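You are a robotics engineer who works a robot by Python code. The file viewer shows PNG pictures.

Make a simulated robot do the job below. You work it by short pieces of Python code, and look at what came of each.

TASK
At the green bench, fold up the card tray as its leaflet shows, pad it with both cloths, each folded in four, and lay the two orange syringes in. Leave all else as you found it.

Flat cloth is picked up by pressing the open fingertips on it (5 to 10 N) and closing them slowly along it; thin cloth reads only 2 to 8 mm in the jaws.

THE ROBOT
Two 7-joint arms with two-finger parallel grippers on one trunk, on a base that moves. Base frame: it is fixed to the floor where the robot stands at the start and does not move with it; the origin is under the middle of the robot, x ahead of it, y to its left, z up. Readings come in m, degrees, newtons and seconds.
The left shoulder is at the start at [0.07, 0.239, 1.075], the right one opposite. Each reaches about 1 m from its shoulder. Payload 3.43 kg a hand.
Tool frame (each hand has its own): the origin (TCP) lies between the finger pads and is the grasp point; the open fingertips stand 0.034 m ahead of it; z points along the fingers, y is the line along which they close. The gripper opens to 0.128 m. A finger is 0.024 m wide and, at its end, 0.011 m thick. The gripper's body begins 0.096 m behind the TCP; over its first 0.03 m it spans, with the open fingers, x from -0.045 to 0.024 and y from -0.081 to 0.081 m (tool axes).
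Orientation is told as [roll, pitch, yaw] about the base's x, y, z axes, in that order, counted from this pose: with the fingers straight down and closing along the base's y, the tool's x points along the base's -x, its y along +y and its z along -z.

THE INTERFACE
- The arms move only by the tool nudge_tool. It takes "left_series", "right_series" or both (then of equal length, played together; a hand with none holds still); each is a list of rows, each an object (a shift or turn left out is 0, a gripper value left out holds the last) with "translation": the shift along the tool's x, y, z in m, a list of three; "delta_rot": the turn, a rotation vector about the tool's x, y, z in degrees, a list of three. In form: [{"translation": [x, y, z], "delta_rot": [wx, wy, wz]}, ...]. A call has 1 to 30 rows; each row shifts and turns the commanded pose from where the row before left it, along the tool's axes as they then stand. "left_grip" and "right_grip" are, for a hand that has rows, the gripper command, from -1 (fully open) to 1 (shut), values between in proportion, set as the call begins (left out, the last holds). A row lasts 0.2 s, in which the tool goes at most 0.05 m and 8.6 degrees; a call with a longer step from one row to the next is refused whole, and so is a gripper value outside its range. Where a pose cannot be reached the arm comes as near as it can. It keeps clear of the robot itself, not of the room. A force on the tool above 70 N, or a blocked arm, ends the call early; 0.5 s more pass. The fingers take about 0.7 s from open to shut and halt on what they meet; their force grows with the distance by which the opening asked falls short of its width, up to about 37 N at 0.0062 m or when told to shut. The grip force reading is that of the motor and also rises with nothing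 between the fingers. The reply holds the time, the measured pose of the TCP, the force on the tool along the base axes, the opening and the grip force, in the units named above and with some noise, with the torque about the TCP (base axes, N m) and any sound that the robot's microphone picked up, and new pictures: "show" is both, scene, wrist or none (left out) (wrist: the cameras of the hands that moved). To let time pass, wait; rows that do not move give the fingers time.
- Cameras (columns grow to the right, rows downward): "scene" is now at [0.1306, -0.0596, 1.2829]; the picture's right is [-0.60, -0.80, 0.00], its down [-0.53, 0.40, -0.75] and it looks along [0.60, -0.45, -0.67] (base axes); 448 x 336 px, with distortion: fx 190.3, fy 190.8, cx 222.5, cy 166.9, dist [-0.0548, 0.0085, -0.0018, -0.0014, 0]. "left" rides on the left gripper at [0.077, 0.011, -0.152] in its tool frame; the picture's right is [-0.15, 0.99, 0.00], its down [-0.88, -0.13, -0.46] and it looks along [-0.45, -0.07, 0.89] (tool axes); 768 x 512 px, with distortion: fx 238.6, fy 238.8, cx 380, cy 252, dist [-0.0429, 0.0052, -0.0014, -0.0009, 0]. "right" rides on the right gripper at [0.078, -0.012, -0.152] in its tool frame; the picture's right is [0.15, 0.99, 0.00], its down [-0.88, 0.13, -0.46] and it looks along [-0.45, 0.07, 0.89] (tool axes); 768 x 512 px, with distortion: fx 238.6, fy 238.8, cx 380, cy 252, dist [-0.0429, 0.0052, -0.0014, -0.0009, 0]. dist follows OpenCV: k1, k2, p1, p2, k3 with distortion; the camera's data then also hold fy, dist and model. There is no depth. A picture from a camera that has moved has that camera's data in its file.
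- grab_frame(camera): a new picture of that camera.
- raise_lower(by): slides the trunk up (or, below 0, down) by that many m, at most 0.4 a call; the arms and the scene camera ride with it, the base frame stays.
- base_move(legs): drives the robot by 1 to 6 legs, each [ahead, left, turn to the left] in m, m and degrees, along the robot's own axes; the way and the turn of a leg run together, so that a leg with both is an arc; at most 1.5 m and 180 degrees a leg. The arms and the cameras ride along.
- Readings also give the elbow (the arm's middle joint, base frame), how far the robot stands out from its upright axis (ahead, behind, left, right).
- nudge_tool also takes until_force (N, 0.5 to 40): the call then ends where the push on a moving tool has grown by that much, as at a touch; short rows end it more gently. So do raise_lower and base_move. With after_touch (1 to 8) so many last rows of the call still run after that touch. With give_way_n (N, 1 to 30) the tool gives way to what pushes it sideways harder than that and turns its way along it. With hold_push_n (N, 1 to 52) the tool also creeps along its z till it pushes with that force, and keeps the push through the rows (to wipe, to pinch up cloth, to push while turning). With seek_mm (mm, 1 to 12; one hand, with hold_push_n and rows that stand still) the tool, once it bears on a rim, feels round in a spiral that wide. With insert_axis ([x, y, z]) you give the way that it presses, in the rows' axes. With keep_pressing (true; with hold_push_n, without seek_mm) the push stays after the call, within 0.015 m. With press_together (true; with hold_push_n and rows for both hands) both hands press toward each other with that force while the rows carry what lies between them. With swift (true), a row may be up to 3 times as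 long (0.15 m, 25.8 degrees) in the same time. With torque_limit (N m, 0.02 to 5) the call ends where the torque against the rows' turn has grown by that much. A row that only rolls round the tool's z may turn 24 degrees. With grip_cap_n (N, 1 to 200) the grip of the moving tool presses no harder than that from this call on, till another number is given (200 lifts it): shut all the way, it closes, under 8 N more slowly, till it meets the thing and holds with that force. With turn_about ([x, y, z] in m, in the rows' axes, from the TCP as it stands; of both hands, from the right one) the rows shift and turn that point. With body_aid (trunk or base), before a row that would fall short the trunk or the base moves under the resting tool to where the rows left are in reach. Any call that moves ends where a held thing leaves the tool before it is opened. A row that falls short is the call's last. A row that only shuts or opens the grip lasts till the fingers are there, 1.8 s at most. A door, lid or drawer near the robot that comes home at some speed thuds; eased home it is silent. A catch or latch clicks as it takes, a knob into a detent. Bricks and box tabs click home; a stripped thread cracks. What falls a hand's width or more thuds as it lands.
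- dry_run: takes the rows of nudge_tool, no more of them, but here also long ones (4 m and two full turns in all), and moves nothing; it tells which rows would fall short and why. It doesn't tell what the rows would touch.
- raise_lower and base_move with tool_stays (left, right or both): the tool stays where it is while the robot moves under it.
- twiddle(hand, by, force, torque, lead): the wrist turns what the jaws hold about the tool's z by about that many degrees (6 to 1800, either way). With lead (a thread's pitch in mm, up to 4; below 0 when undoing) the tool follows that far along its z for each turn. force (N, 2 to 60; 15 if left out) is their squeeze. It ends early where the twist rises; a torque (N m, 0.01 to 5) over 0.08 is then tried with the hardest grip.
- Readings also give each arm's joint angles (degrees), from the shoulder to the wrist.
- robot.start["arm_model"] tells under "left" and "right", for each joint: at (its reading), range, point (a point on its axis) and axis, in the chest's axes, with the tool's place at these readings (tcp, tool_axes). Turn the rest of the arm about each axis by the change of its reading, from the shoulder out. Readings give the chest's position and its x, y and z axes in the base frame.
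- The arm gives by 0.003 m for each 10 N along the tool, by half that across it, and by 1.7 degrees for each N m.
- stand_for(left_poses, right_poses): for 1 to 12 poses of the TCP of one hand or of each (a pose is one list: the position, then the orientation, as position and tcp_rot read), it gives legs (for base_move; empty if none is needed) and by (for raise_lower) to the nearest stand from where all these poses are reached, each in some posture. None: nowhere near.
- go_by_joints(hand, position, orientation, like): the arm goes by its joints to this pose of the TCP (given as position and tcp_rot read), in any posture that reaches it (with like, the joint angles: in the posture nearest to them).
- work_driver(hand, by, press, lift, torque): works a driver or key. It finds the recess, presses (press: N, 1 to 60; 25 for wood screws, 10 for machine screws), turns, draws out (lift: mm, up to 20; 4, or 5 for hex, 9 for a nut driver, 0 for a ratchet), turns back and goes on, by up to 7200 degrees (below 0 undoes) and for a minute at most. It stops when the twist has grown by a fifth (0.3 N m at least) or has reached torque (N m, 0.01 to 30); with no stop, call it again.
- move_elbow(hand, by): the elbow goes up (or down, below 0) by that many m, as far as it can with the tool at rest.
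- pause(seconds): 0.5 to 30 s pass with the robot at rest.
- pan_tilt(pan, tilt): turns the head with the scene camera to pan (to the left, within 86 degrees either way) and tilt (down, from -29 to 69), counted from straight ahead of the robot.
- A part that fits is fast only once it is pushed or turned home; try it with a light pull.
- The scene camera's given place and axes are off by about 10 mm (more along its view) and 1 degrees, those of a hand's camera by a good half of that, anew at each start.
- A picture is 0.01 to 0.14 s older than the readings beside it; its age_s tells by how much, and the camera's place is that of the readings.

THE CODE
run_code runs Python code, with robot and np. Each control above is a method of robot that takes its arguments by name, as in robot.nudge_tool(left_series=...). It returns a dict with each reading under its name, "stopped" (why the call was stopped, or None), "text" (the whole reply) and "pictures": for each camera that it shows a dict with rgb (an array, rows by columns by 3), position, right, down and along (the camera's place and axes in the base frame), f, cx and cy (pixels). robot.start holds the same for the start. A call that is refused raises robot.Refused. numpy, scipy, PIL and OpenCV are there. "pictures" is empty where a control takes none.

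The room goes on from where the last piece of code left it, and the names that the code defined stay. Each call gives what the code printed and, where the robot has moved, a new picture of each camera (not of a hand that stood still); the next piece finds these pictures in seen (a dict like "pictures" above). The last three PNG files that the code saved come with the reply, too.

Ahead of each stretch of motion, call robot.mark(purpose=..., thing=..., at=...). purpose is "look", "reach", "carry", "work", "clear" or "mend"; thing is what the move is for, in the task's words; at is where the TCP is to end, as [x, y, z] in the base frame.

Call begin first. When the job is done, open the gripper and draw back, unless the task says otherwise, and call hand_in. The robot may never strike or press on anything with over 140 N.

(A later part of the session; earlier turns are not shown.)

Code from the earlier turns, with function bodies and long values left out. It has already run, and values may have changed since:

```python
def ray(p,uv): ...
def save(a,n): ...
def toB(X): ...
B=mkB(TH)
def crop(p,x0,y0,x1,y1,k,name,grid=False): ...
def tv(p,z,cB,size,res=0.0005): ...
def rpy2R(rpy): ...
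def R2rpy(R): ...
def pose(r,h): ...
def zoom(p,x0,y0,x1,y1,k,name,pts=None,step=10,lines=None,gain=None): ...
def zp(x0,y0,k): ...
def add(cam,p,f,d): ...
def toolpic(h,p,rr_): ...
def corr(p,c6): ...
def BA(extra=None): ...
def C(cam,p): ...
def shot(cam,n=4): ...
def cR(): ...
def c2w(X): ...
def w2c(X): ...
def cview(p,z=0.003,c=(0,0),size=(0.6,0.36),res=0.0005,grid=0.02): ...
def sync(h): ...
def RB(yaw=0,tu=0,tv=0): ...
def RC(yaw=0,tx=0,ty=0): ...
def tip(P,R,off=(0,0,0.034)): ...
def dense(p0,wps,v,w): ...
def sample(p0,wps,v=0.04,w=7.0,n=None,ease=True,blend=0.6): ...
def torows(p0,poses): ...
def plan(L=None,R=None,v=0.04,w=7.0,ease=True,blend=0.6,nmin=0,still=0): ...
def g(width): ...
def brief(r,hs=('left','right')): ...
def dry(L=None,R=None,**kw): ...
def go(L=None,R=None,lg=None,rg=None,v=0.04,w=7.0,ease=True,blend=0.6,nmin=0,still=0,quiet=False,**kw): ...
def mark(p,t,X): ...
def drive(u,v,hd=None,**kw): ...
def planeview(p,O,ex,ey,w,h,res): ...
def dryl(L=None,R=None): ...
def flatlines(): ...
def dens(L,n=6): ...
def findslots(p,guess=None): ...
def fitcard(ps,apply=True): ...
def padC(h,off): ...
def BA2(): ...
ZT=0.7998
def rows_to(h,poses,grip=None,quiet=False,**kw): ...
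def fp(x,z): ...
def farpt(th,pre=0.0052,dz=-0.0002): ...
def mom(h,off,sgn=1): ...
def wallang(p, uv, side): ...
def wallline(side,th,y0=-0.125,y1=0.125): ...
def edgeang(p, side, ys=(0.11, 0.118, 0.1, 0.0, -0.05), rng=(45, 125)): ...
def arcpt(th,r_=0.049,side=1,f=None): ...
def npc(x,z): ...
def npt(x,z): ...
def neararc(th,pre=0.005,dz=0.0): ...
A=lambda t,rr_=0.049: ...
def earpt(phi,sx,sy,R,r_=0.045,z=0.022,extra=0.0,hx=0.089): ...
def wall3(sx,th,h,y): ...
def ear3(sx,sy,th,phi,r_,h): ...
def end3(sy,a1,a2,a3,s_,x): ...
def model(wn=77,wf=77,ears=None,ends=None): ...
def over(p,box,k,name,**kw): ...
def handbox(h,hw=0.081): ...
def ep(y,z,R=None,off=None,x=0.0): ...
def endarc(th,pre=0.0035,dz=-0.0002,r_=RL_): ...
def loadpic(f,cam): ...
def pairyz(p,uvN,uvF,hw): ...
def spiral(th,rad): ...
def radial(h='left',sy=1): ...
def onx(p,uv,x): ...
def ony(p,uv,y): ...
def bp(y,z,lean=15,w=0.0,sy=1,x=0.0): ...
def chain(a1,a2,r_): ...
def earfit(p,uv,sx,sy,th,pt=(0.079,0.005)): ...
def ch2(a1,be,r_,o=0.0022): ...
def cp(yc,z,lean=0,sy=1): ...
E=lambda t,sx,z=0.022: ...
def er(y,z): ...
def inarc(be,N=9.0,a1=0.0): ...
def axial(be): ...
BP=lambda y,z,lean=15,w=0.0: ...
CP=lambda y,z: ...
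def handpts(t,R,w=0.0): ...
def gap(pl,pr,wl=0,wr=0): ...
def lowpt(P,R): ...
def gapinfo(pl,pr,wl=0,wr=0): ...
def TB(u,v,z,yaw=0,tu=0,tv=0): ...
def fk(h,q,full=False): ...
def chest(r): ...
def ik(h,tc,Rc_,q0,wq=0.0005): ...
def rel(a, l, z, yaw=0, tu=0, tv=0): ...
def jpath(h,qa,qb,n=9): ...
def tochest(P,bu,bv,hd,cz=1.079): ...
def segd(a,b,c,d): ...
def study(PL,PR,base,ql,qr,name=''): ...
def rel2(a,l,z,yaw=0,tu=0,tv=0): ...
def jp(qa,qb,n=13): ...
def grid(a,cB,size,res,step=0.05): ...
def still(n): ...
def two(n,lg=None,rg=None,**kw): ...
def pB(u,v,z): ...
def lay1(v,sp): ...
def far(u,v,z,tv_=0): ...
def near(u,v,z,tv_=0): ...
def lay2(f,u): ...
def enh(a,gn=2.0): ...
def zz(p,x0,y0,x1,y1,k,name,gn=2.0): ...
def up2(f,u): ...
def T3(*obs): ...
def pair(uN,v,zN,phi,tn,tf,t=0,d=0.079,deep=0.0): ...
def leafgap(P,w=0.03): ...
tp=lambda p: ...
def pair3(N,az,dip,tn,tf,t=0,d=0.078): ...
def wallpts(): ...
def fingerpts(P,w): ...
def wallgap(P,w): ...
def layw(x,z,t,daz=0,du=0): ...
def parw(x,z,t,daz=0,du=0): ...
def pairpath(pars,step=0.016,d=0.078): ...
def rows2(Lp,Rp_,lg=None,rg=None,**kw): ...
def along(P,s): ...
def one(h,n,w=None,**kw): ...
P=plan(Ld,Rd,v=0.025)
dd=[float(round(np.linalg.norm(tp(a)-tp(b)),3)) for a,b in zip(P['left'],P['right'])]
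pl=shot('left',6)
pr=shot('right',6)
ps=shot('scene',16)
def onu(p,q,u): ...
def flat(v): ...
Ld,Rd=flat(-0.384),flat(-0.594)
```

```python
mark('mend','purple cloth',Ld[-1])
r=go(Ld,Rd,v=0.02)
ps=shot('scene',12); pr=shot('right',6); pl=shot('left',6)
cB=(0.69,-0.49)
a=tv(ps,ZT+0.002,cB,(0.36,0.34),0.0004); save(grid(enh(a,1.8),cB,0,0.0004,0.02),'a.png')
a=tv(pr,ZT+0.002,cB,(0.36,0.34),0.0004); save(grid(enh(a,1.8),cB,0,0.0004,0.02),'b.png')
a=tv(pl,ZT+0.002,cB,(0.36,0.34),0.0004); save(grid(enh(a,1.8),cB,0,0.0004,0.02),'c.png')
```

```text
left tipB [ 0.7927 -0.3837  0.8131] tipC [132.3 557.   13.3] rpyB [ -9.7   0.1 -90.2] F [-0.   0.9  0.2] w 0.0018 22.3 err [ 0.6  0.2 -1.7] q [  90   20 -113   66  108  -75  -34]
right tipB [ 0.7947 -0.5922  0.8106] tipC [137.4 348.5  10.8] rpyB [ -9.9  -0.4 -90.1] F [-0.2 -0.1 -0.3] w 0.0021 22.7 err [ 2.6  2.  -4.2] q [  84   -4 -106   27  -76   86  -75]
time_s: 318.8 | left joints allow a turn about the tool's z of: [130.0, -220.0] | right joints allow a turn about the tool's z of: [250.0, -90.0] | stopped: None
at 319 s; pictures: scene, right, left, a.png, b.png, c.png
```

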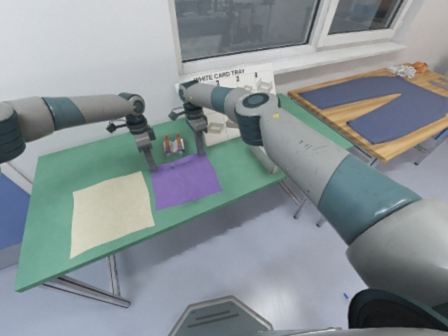

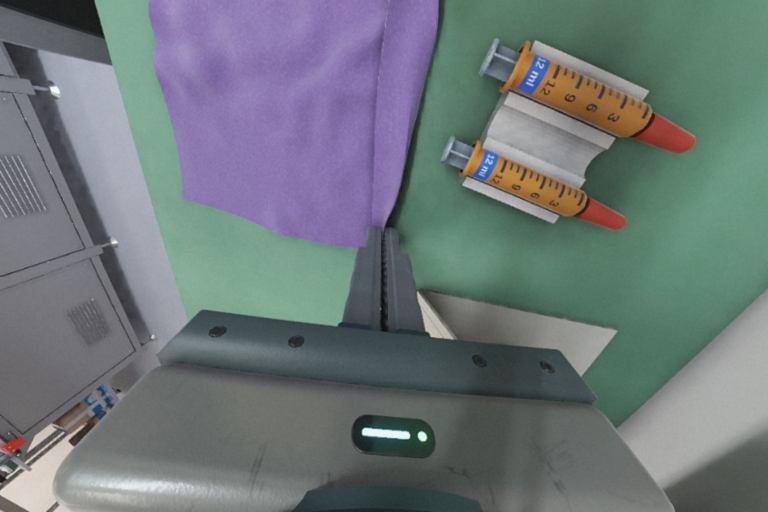

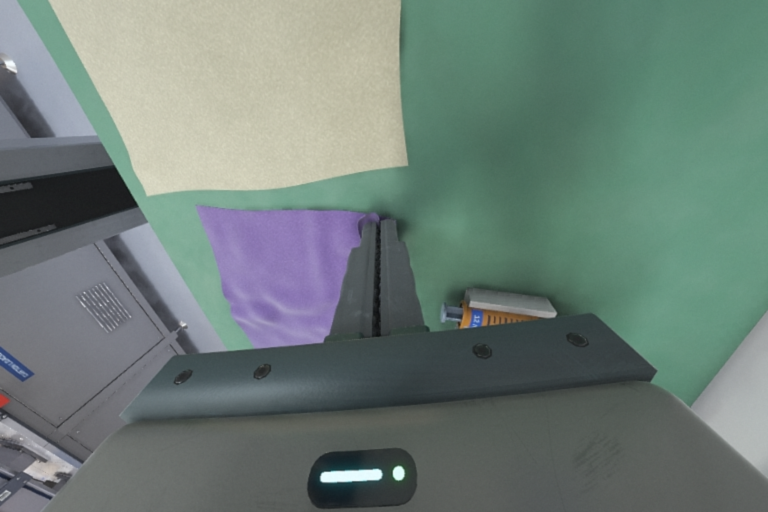

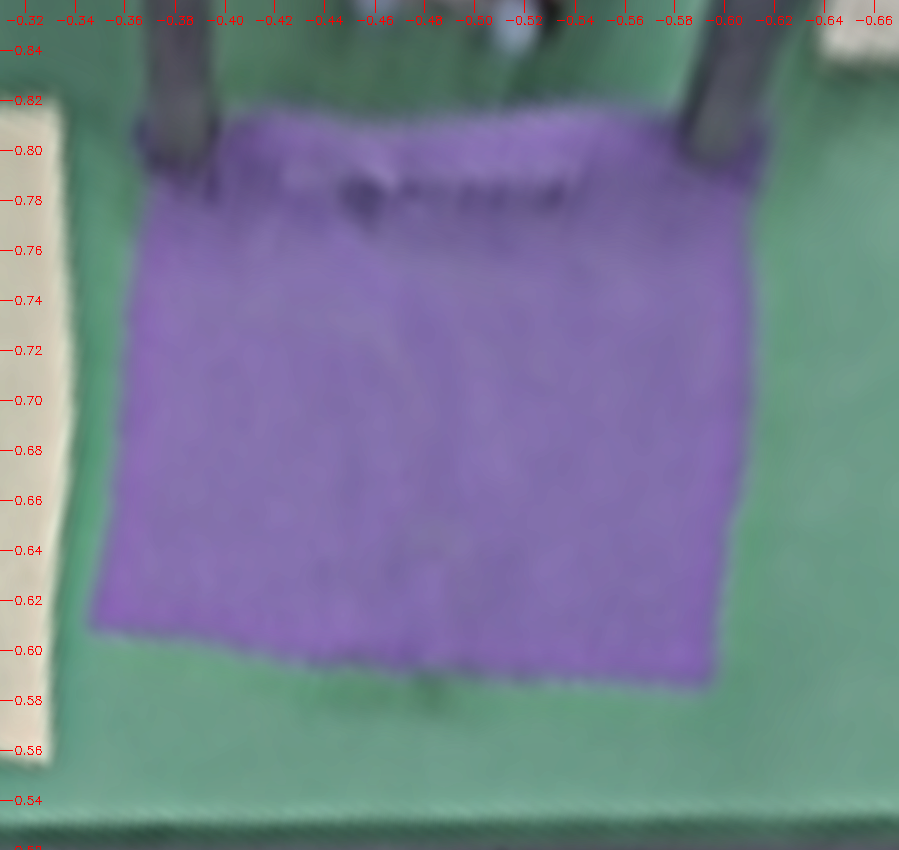

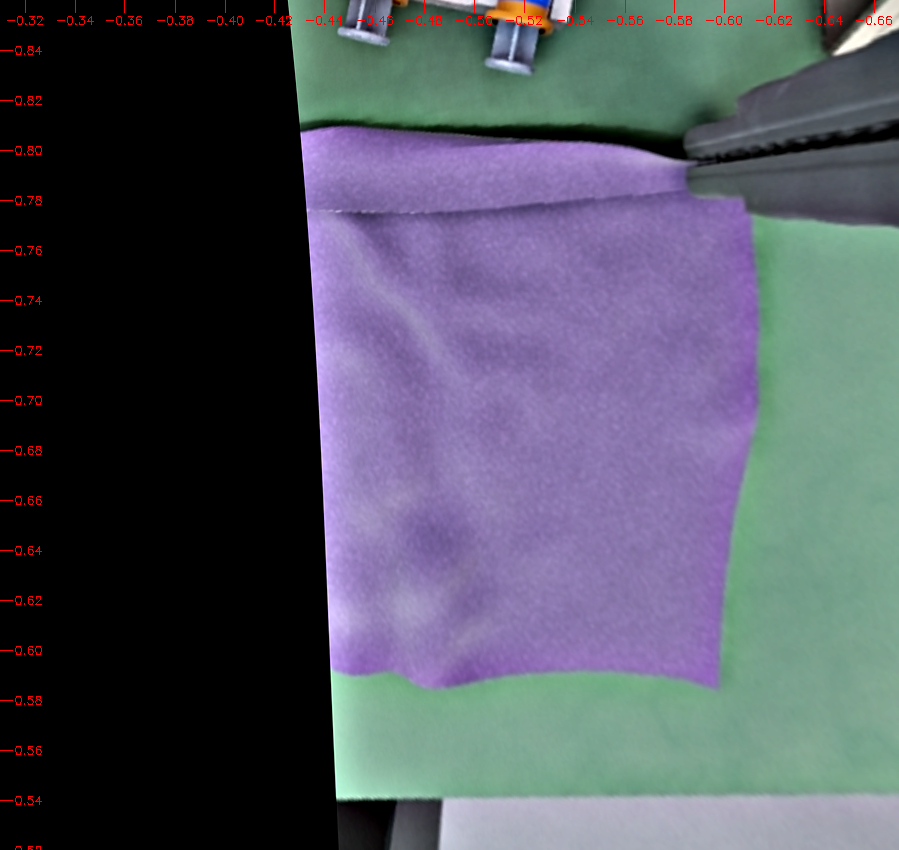

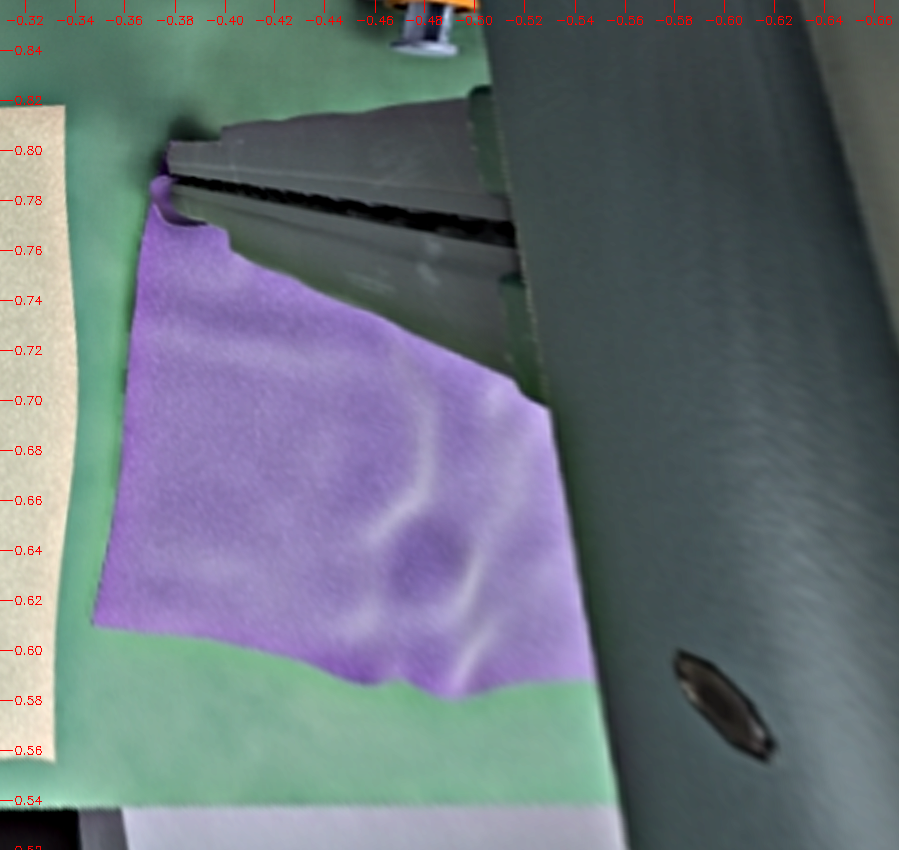

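```python
def rl(v): return [TB(0.794,v,0.019,-90,8)+(0.002,),TB(0.803,v,0.036,-90,3)+(0.01,),TB(0.795,v,0.065,-90,0)+(0.018,),TB(0.745,v,0.07,-90,0)]
Ld,Rd=rl(-0.384),rl(-0.594)
mark('mend','purple cloth',Ld[-1])
r=go(Ld,Rd,lg=0.04,rg=0.04,v=0.025)
ps=shot('scene',12); pr=shot('right',6); pl=shot('left',6)
cB=(0.70,-0.49)
a=tv(ps,ZT+0.002,cB,(0.36,0.34),0.0004); save(grid(enh(a,1.8),cB,0,0.0004,0.02),'a.png')
a=tv(pr,ZT+0.002,cB,(0.36,0.34),0.0004); save(grid(enh(a,1.8),cB,0,0.0004,0.02),'b.png')
a=tv(pl,ZT+0.002,cB,(0.36,0.34),0.0004); save(grid(enh(a,1.8),cB,0,0.0004,0.02),'c.png')
```

```text
left tipB [ 0.7456 -0.3845  0.8686] tipC [ 85.2 555.5  68.8] rpyB [  0.    0.3 -90.2] F [0.1 0.2 0.2] w 0.0396 0.1 err [ 0.6 -0.7 -1.2] q [ 100   26 -116   90   99  -68  -14]
right tipB [ 0.7458 -0.5936  0.8661] tipC [ 88.6 346.4  66.3] rpyB [ -0.1  -0.5 -89.9] F [ 0.5 -0.6 -0.1] w 0.0399 0.1 err [ 0.8  0.7 -3.7] q [  94   14 -110   72  -81   74  -49]
time_s: 322.1 | left joints allow a turn about the tool's z of: [150.0, -190.0] | right joints allow a turn about the tool's z of: [230.0, -120.0] | stopped: None
at 322 s; pictures: scene, right, left, a.png, b.png, c.png
```

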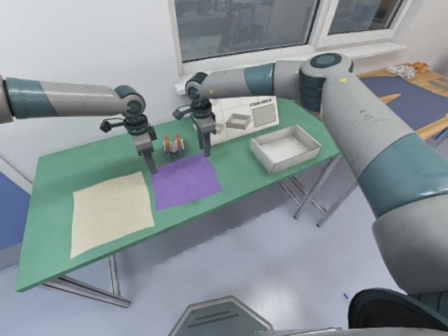

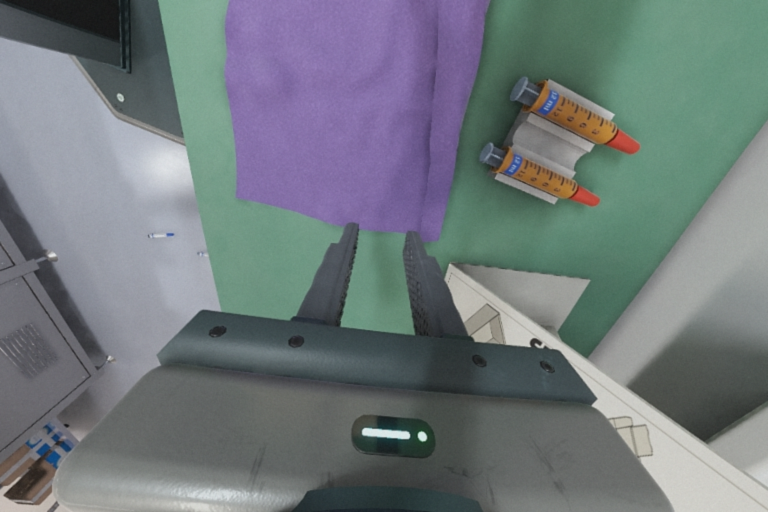

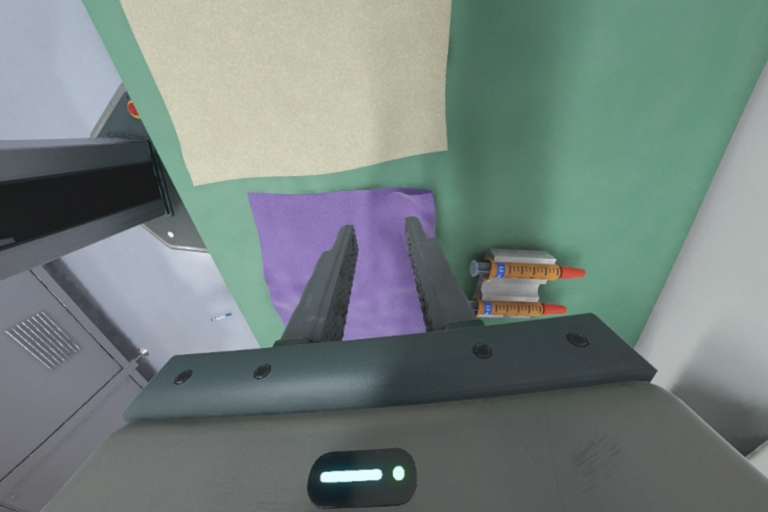

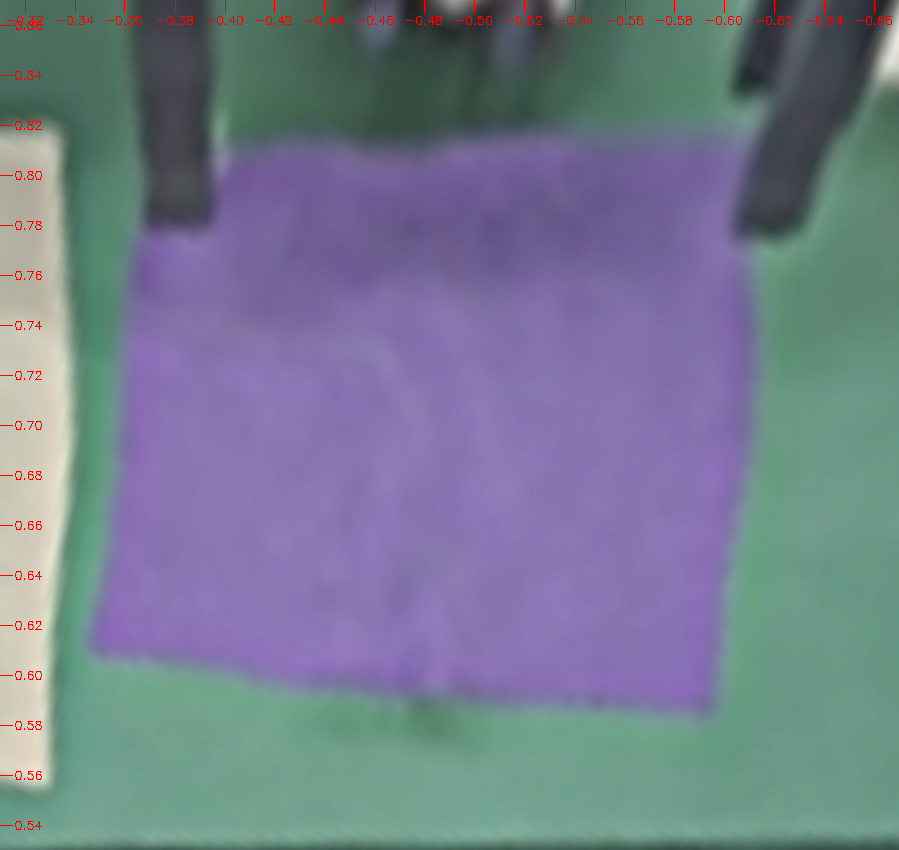

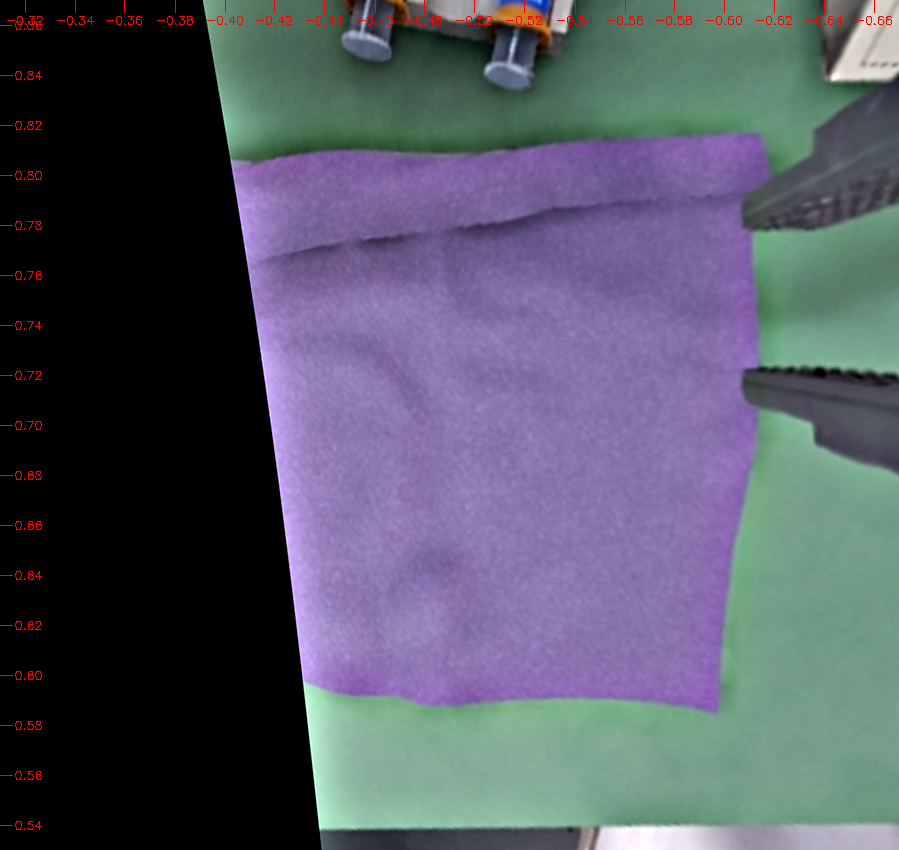

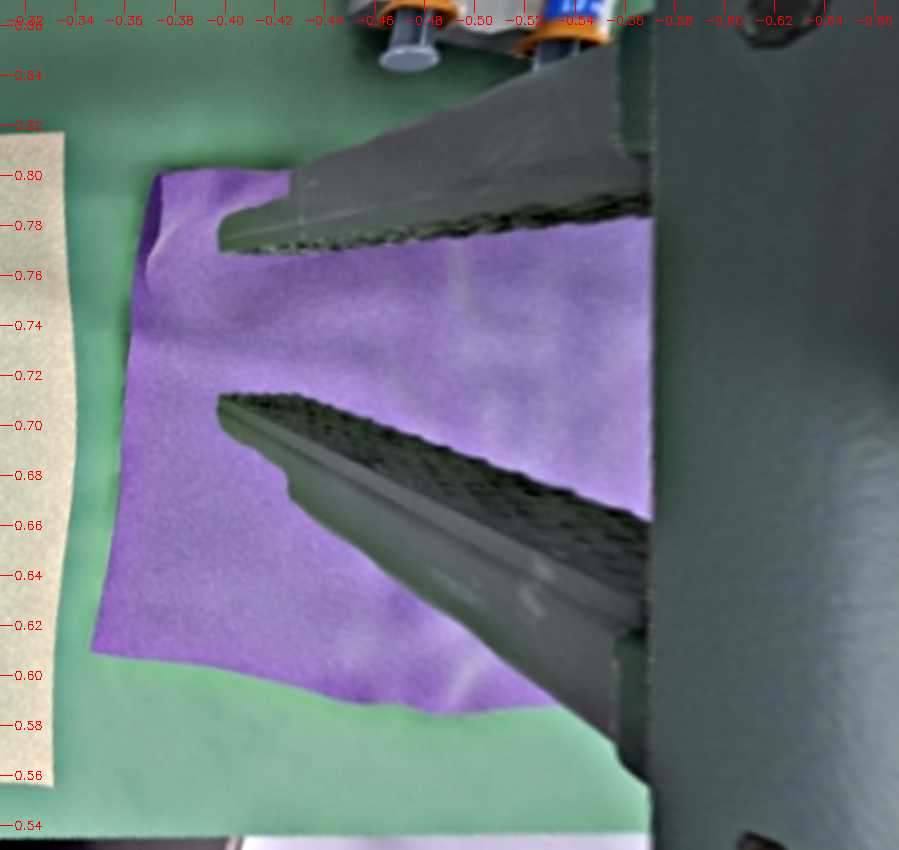

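```python
pl=shot('left',16); pr=shot('right',16)
zz(pl,335,175,450,260,10,'a.png',3.0); zz(pr,400,0,500,250,4,'b.png',2.5)
cB=(0.77,-0.40)
a=tv(pl,ZT+0.003,cB,(0.12,0.12),0.00015); save(grid(enh(a,3.0),cB,0,0.00015,0.01),'c.png')
```

```text
at 322 s; pictures: a.png, b.png, c.png
```

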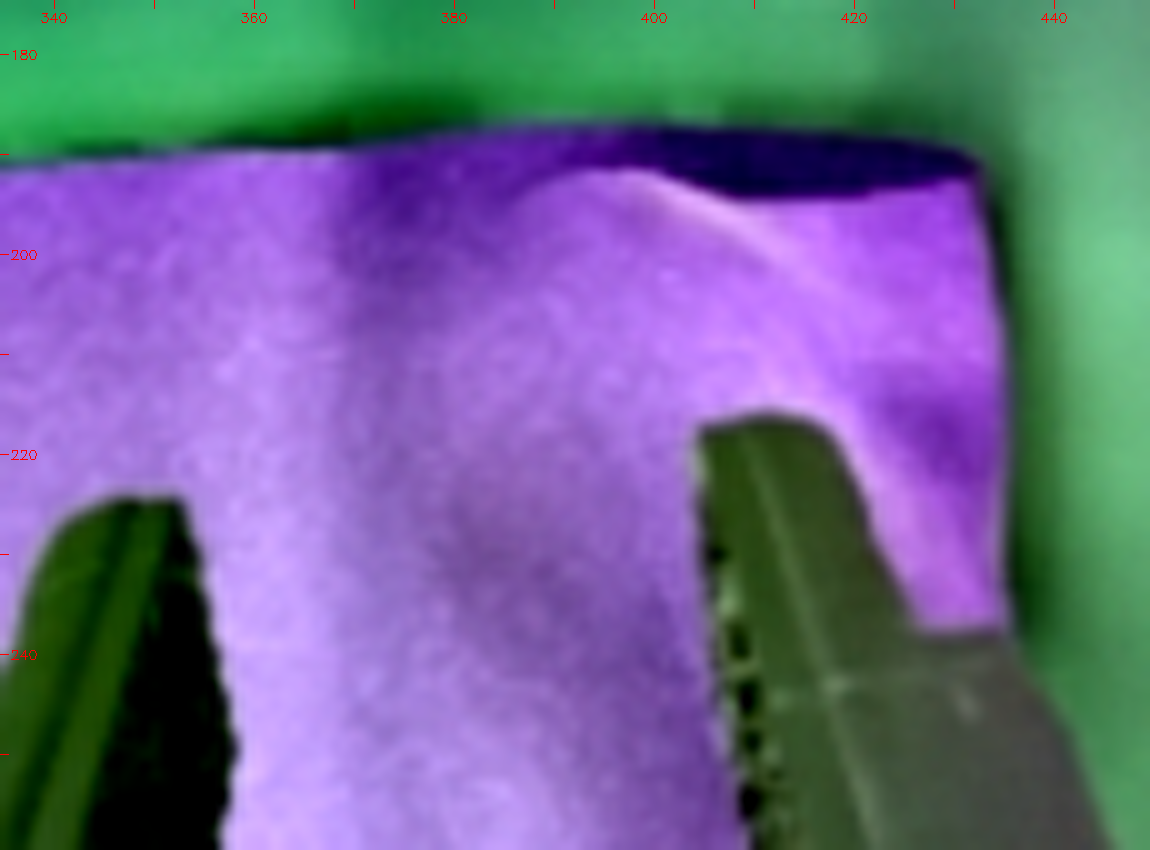

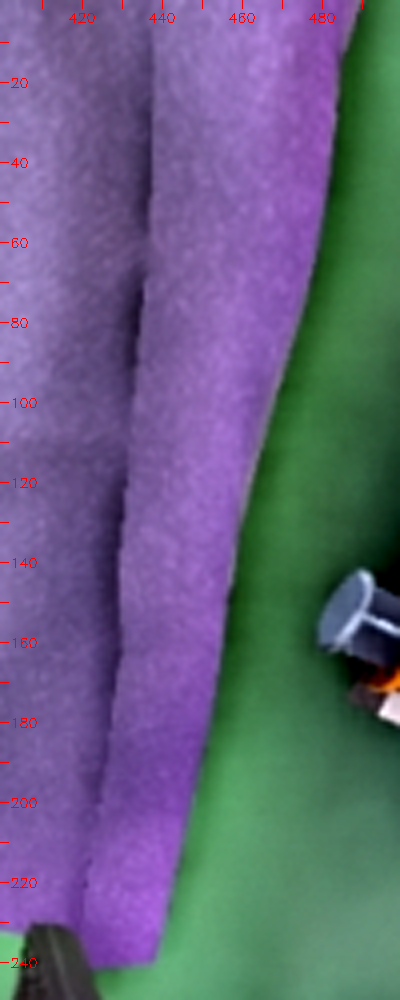

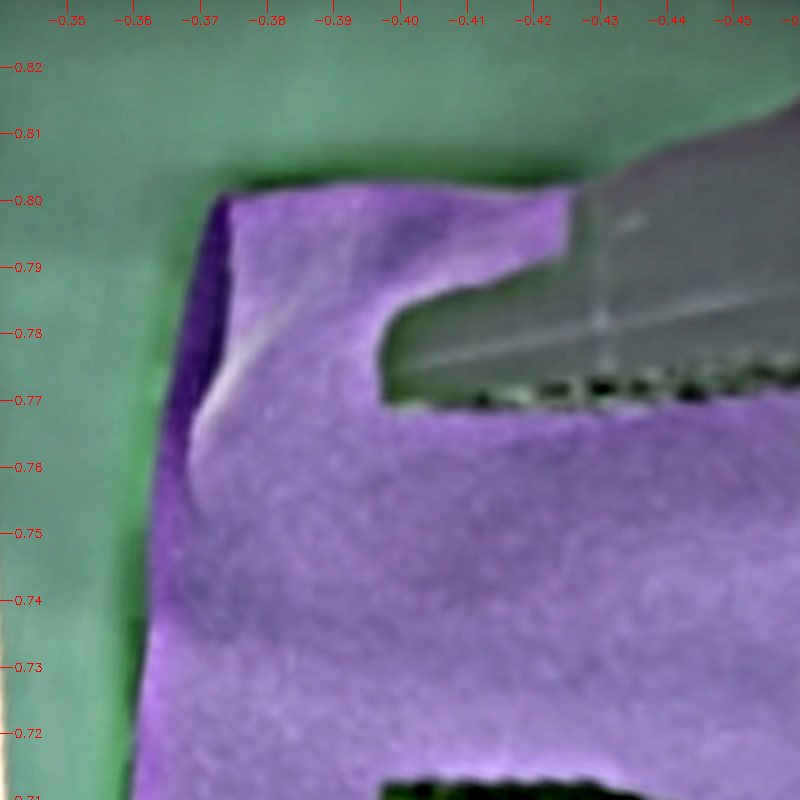

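```python
QL,QR=(0.734,-0.408),(0.7215,-0.580)
mark('work','purple cloth',TB(QL[0],QL[1],0.001,-90))
r=go([TB(QL[0],QL[1],0.009,-94)],[TB(QR[0],QR[1],0.010,-93)],lg=0.031,rg=0.031,v=0.022)
r=two(6,hold_push_n=7)
r=two(8,lg=0,rg=0,hold_push_n=7,grip_cap_n=22)
pr=shot('right',4); pl=shot('left',4)
zz(pr,240,0,520,280,3,'a.png',1.6); zz(pl,250,160,500,340,4,'b.png',1.6)
```

```text
left tipB [ 0.7345 -0.4088  0.8081] tipC [ 74.4 531.    8.3] rpyB [ -0.1   0.2 -94.1] F [1.1 0.8 0.3] w 0.0327 0.1 err [ 0.5 -0.9 -0.7] q [  94   22 -118   88   95  -64  -15]
right tipB [ 0.7218 -0.5793  0.8063] tipC [ 64.3 360.2   6.5] rpyB [ -0.3  -0.5 -92.7] F [-0.1 -0.7  0.4] w 0.03 0.0 err [ 0.5  0.9 -3.5] q [  90   14 -112   76  -85   69  -41]
time_s: 323.7 | left joints allow a turn about the tool's z of: [150.0, -190.0] | right joints allow a turn about the tool's z of: [220.0, -130.0] | stopped: None
left tipB [ 0.7345 -0.4091  0.8008] tipC [ 74.4 530.7   1. ] rpyB [  0.2   0.1 -94.1] F [ 0.1  1.7 10. ] w 0.03 1.1 err [0. 0. 0.] q [  93   22 -118   87   94  -64  -15]
right tipB [ 0.7216 -0.5795  0.8011] tipC [ 64.2 360.1   1.3] rpyB [ -0.1  -0.4 -92.7] F [ 0.3 -0.6  7.7] w 0.03 0.1 err [0. 0. 0.] q [  89   14 -112   76  -85   69  -41]
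time_s: 325.1 | left joints allow a turn about the tool's z of: [150.0, -190.0] | right joints allow a turn about the tool's z of: [220.0, -130.0] | stopped: None
left tipB [ 0.7353 -0.4092  0.8008] tipC [ 75.2 530.6   1. ] rpyB [  0.5   0.1 -94.2] F [1.1 0.6 6. ] w 0.0 1.1 err [0. 0. 0.] q [  93   22 -117   88   94  -64  -15]
right tipB [ 0.7217 -0.5795  0.8011] tipC [ 64.3 360.1   1.3] rpyB [  0.1  -0.1 -92.8] F [0.  0.2 7.9] w 0.0018 22.5 err [0. 0. 0.] q [  89   14 -112   76  -85   69  -41]
time_s: 331.7 | left joints allow a turn about the tool's z of: [150.0, -190.0] | right joints allow a turn about the tool's z of: [220.0, -130.0] | stopped: None
at 332 s; pictures: scene, right, left, a.png, b.png
```

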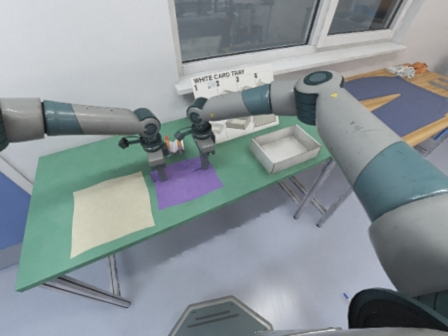

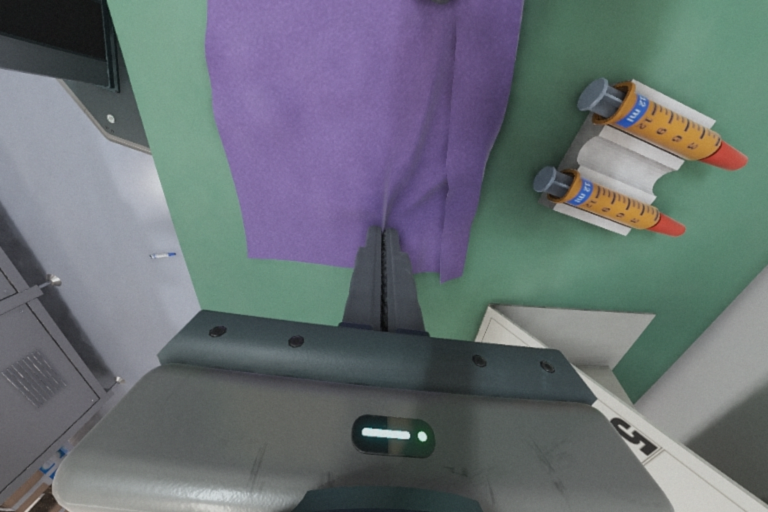

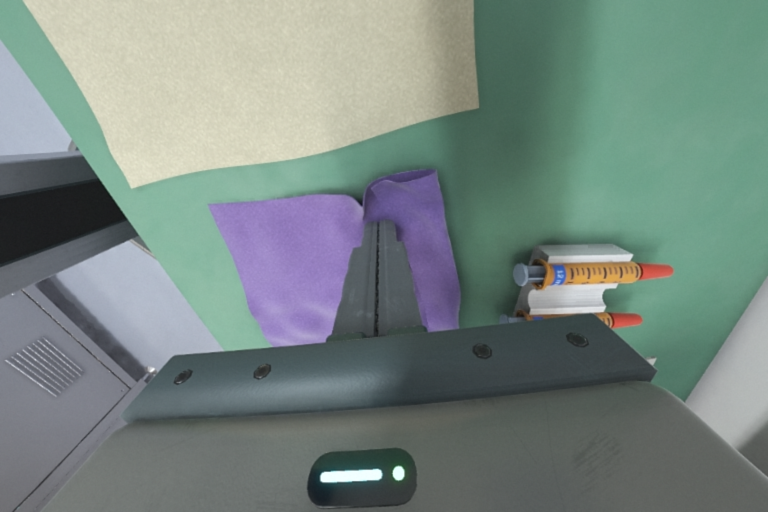

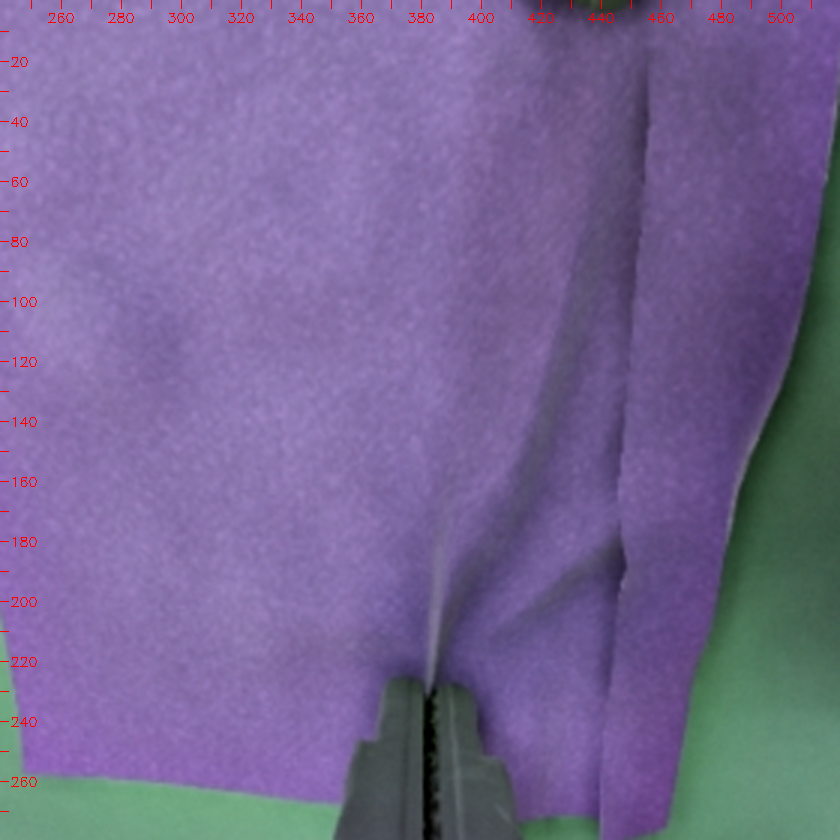

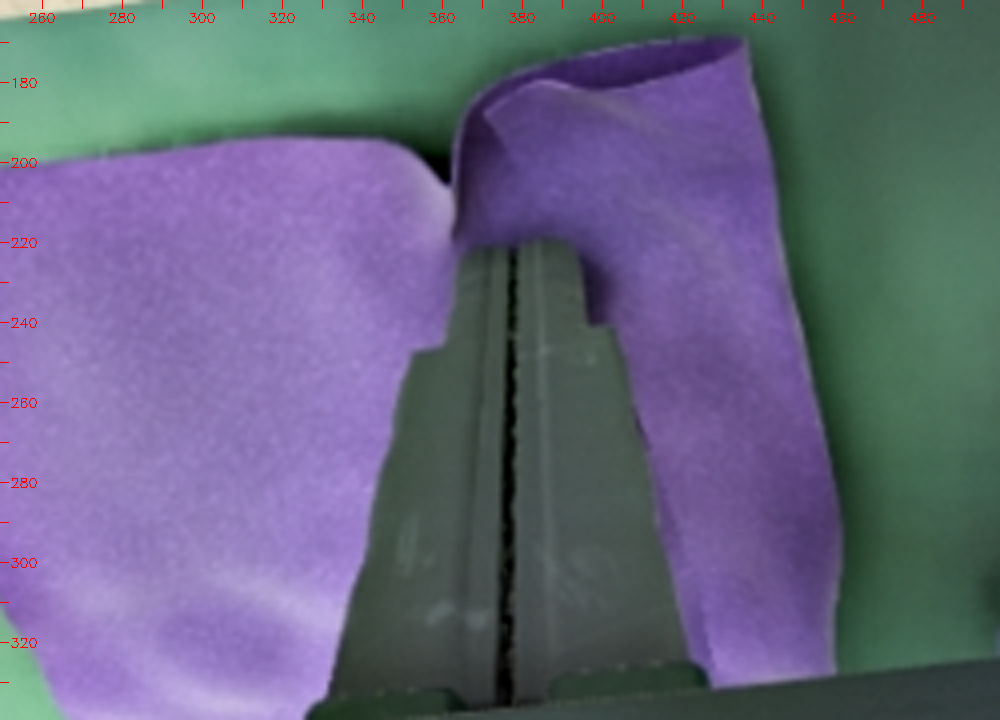

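```python
ps=shot('scene',16); pr=shot('right',10); pl=shot('left',10)
cB=(0.70,-0.44)
a=tv(pl,ZT+0.002,cB,(0.24,0.28),0.0003); save(grid(enh(a,2.2),cB,0,0.0003,0.02),'a.png')
cB=(0.70,-0.49)
a=tv(pr,ZT+0.002,cB,(0.30,0.28),0.0003); save(grid(enh(a,2.2),cB,0,0.0003,0.02),'b.png')
a=tv(ps,ZT+0.002,cB,(0.32,0.28),0.0003); save(grid(enh(a,2.2),cB,0,0.0003,0.02),'c.png')
```

```text
at 332 s; pictures: a.png, b.png, c.png
```

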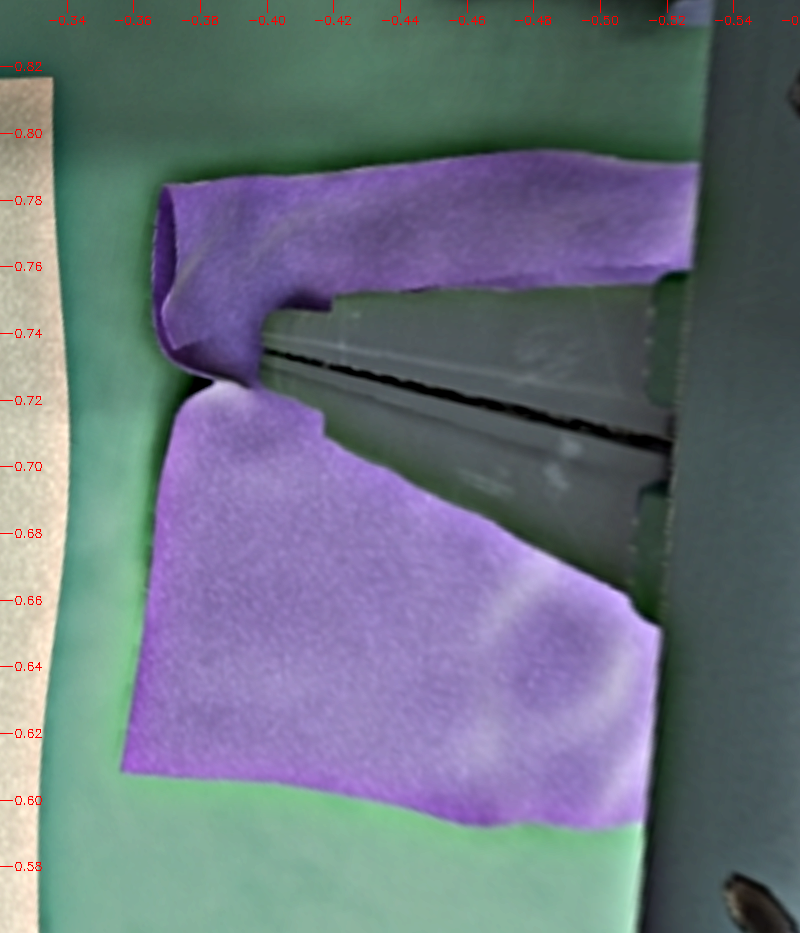

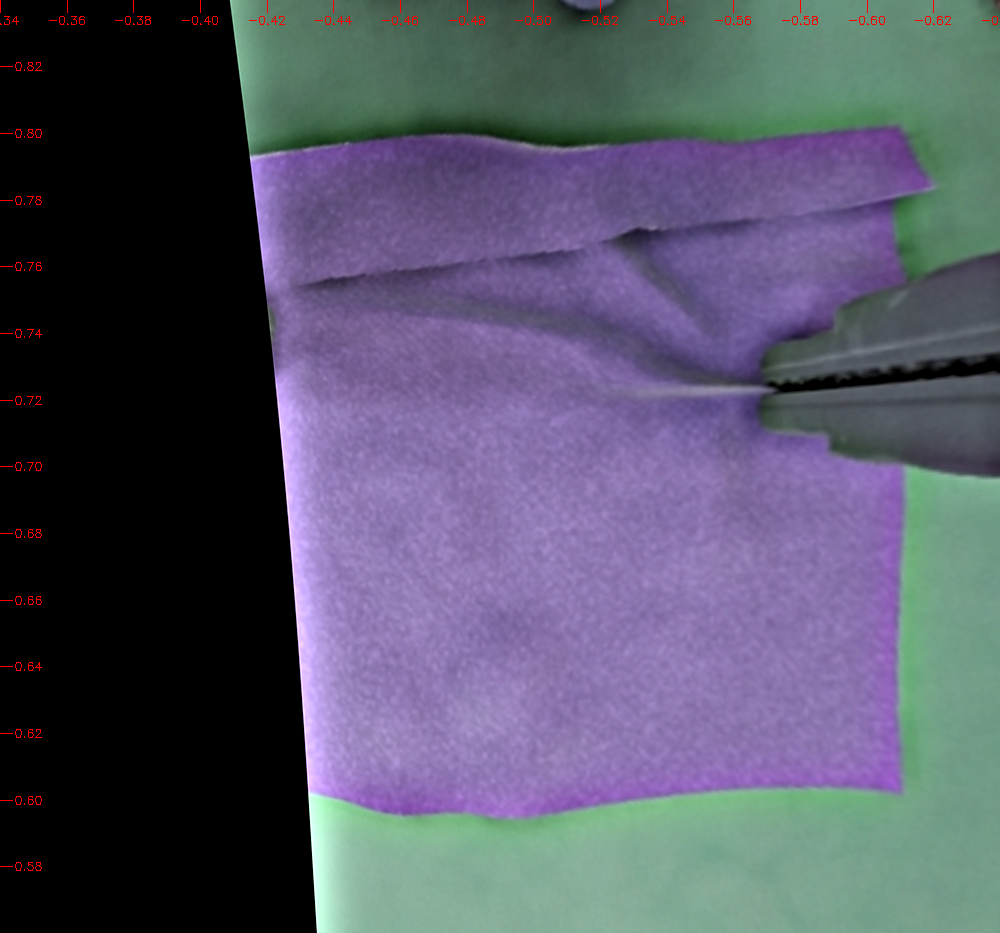

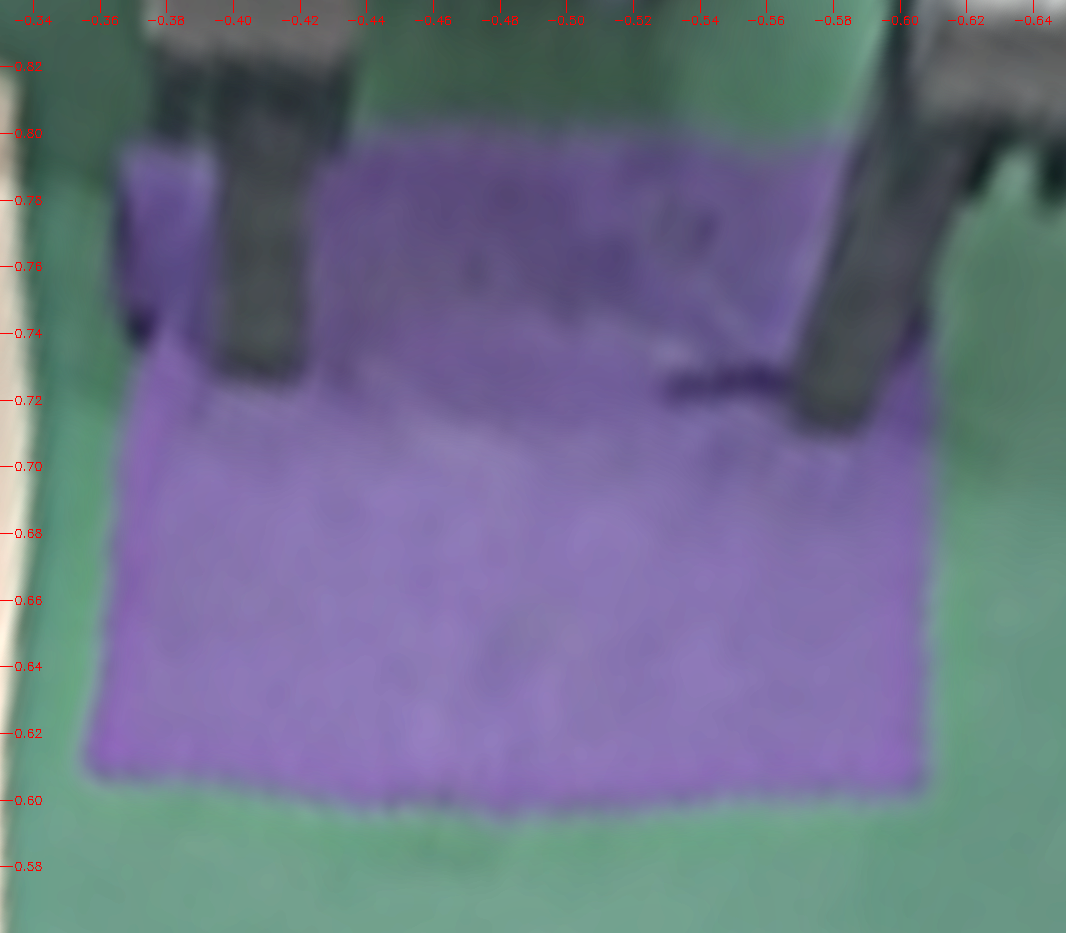

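```python
QL=(0.7265,-0.413)
mark('mend','purple cloth',TB(QL[0],QL[1],0.001,-92))
r=go([TB(0.7345,-0.4095,0.02,-93,-0.5)],None,v=0.012,ease=False,grip_cap_n=200)
r=go([TB(QL[0]+0.001,QL[1],0.021,-92,-1.3)+(0.004,),TB(QL[0],QL[1],0.007,-92,-1.3)+(0.008,)],None,lg=0.034,v=0.01)
pl=shot('left',6)
cB=(0.72,-0.42)
a=tv(pl,ZT+0.002,cB,(0.16,0.2),0.00025); save(grid(enh(a,2.2),cB,0,0.00025,0.01),'a.png')
```

```text
left tipB [ 0.7337 -0.4092  0.816 ] tipC [ 73.6 530.6  16.2] rpyB [  0.2   0.2 -93.1] F [-0.5  0.8 -0.1] w 0.0 0.2 err [-0.6  0.2 -3.8] q [  94   22 -117   88   95  -65  -14]
time_s: 332.6 | left joints allow a turn about the tool's z of: [150.0, -190.0] | stopped: None
left tipB [ 0.7251 -0.4124  0.8038] tipC [ 65.1 527.2   4. ] rpyB [  0.8   0.4 -91.9] F [-0.1  0.1  0.5] w 0.0339 0.1 err [-1.1  0.4 -3. ] q [  94   22 -117   90   93  -64  -10]
time_s: 334.1 | left joints allow a turn about the tool's z of: [160.0, -180.0] | stopped: None
at 334 s; pictures: scene, left, a.png
```

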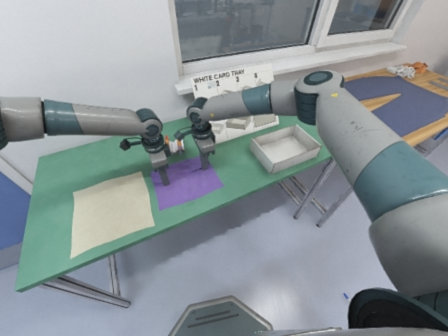

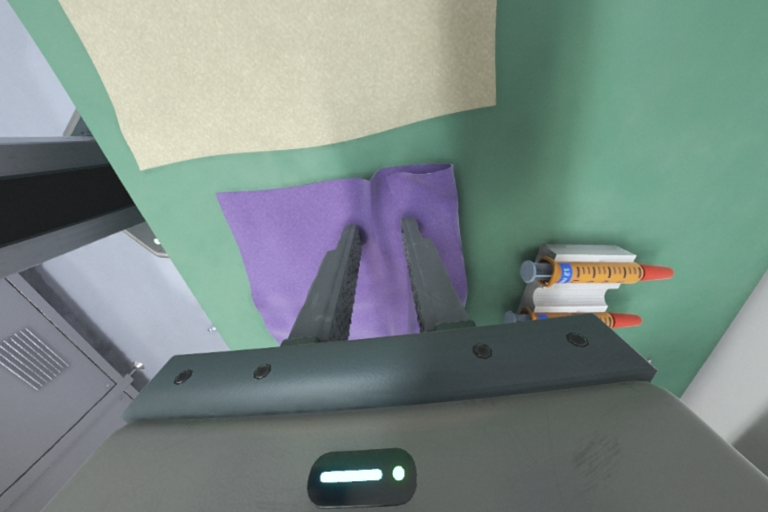

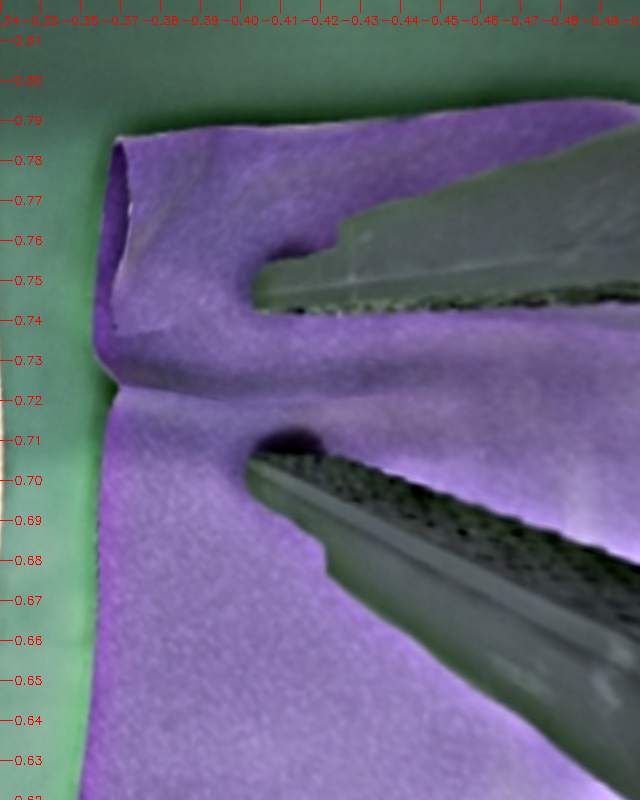

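```python
r=one('left',5,hold_push_n=9)
r=one('left',8,0,hold_push_n=9,grip_cap_n=26)
pl=shot('left',6); zz(pl,280,150,480,310,5,'a.png',1.8)
```

```text
left tipB [ 0.7256 -0.4125  0.801 ] tipC [ 65.6 527.1   1.2] rpyB [  0.7   0.  -91.9] F [ 0.7  1.1 10.7] w 0.0339 0.1 err [0. 0. 0.] q [  93   22 -117   89   92  -64  -10]
time_s: 335.3 | left joints allow a turn about the tool's z of: [160.0, -180.0] | stopped: None
left tipB [ 0.7255 -0.4132  0.8009] tipC [ 65.5 526.4   1.1] rpyB [  1.    0.2 -91.9] F [-1.   1.6  8.9] w 0.0018 22.8 err [0. 0. 0.] q [  93   22 -117   90   92  -64  -10]
time_s: 338.0 | left joints allow a turn about the tool's z of: [160.0, -180.0] | stopped: None
at 338 s; pictures: scene, left, a.png
```

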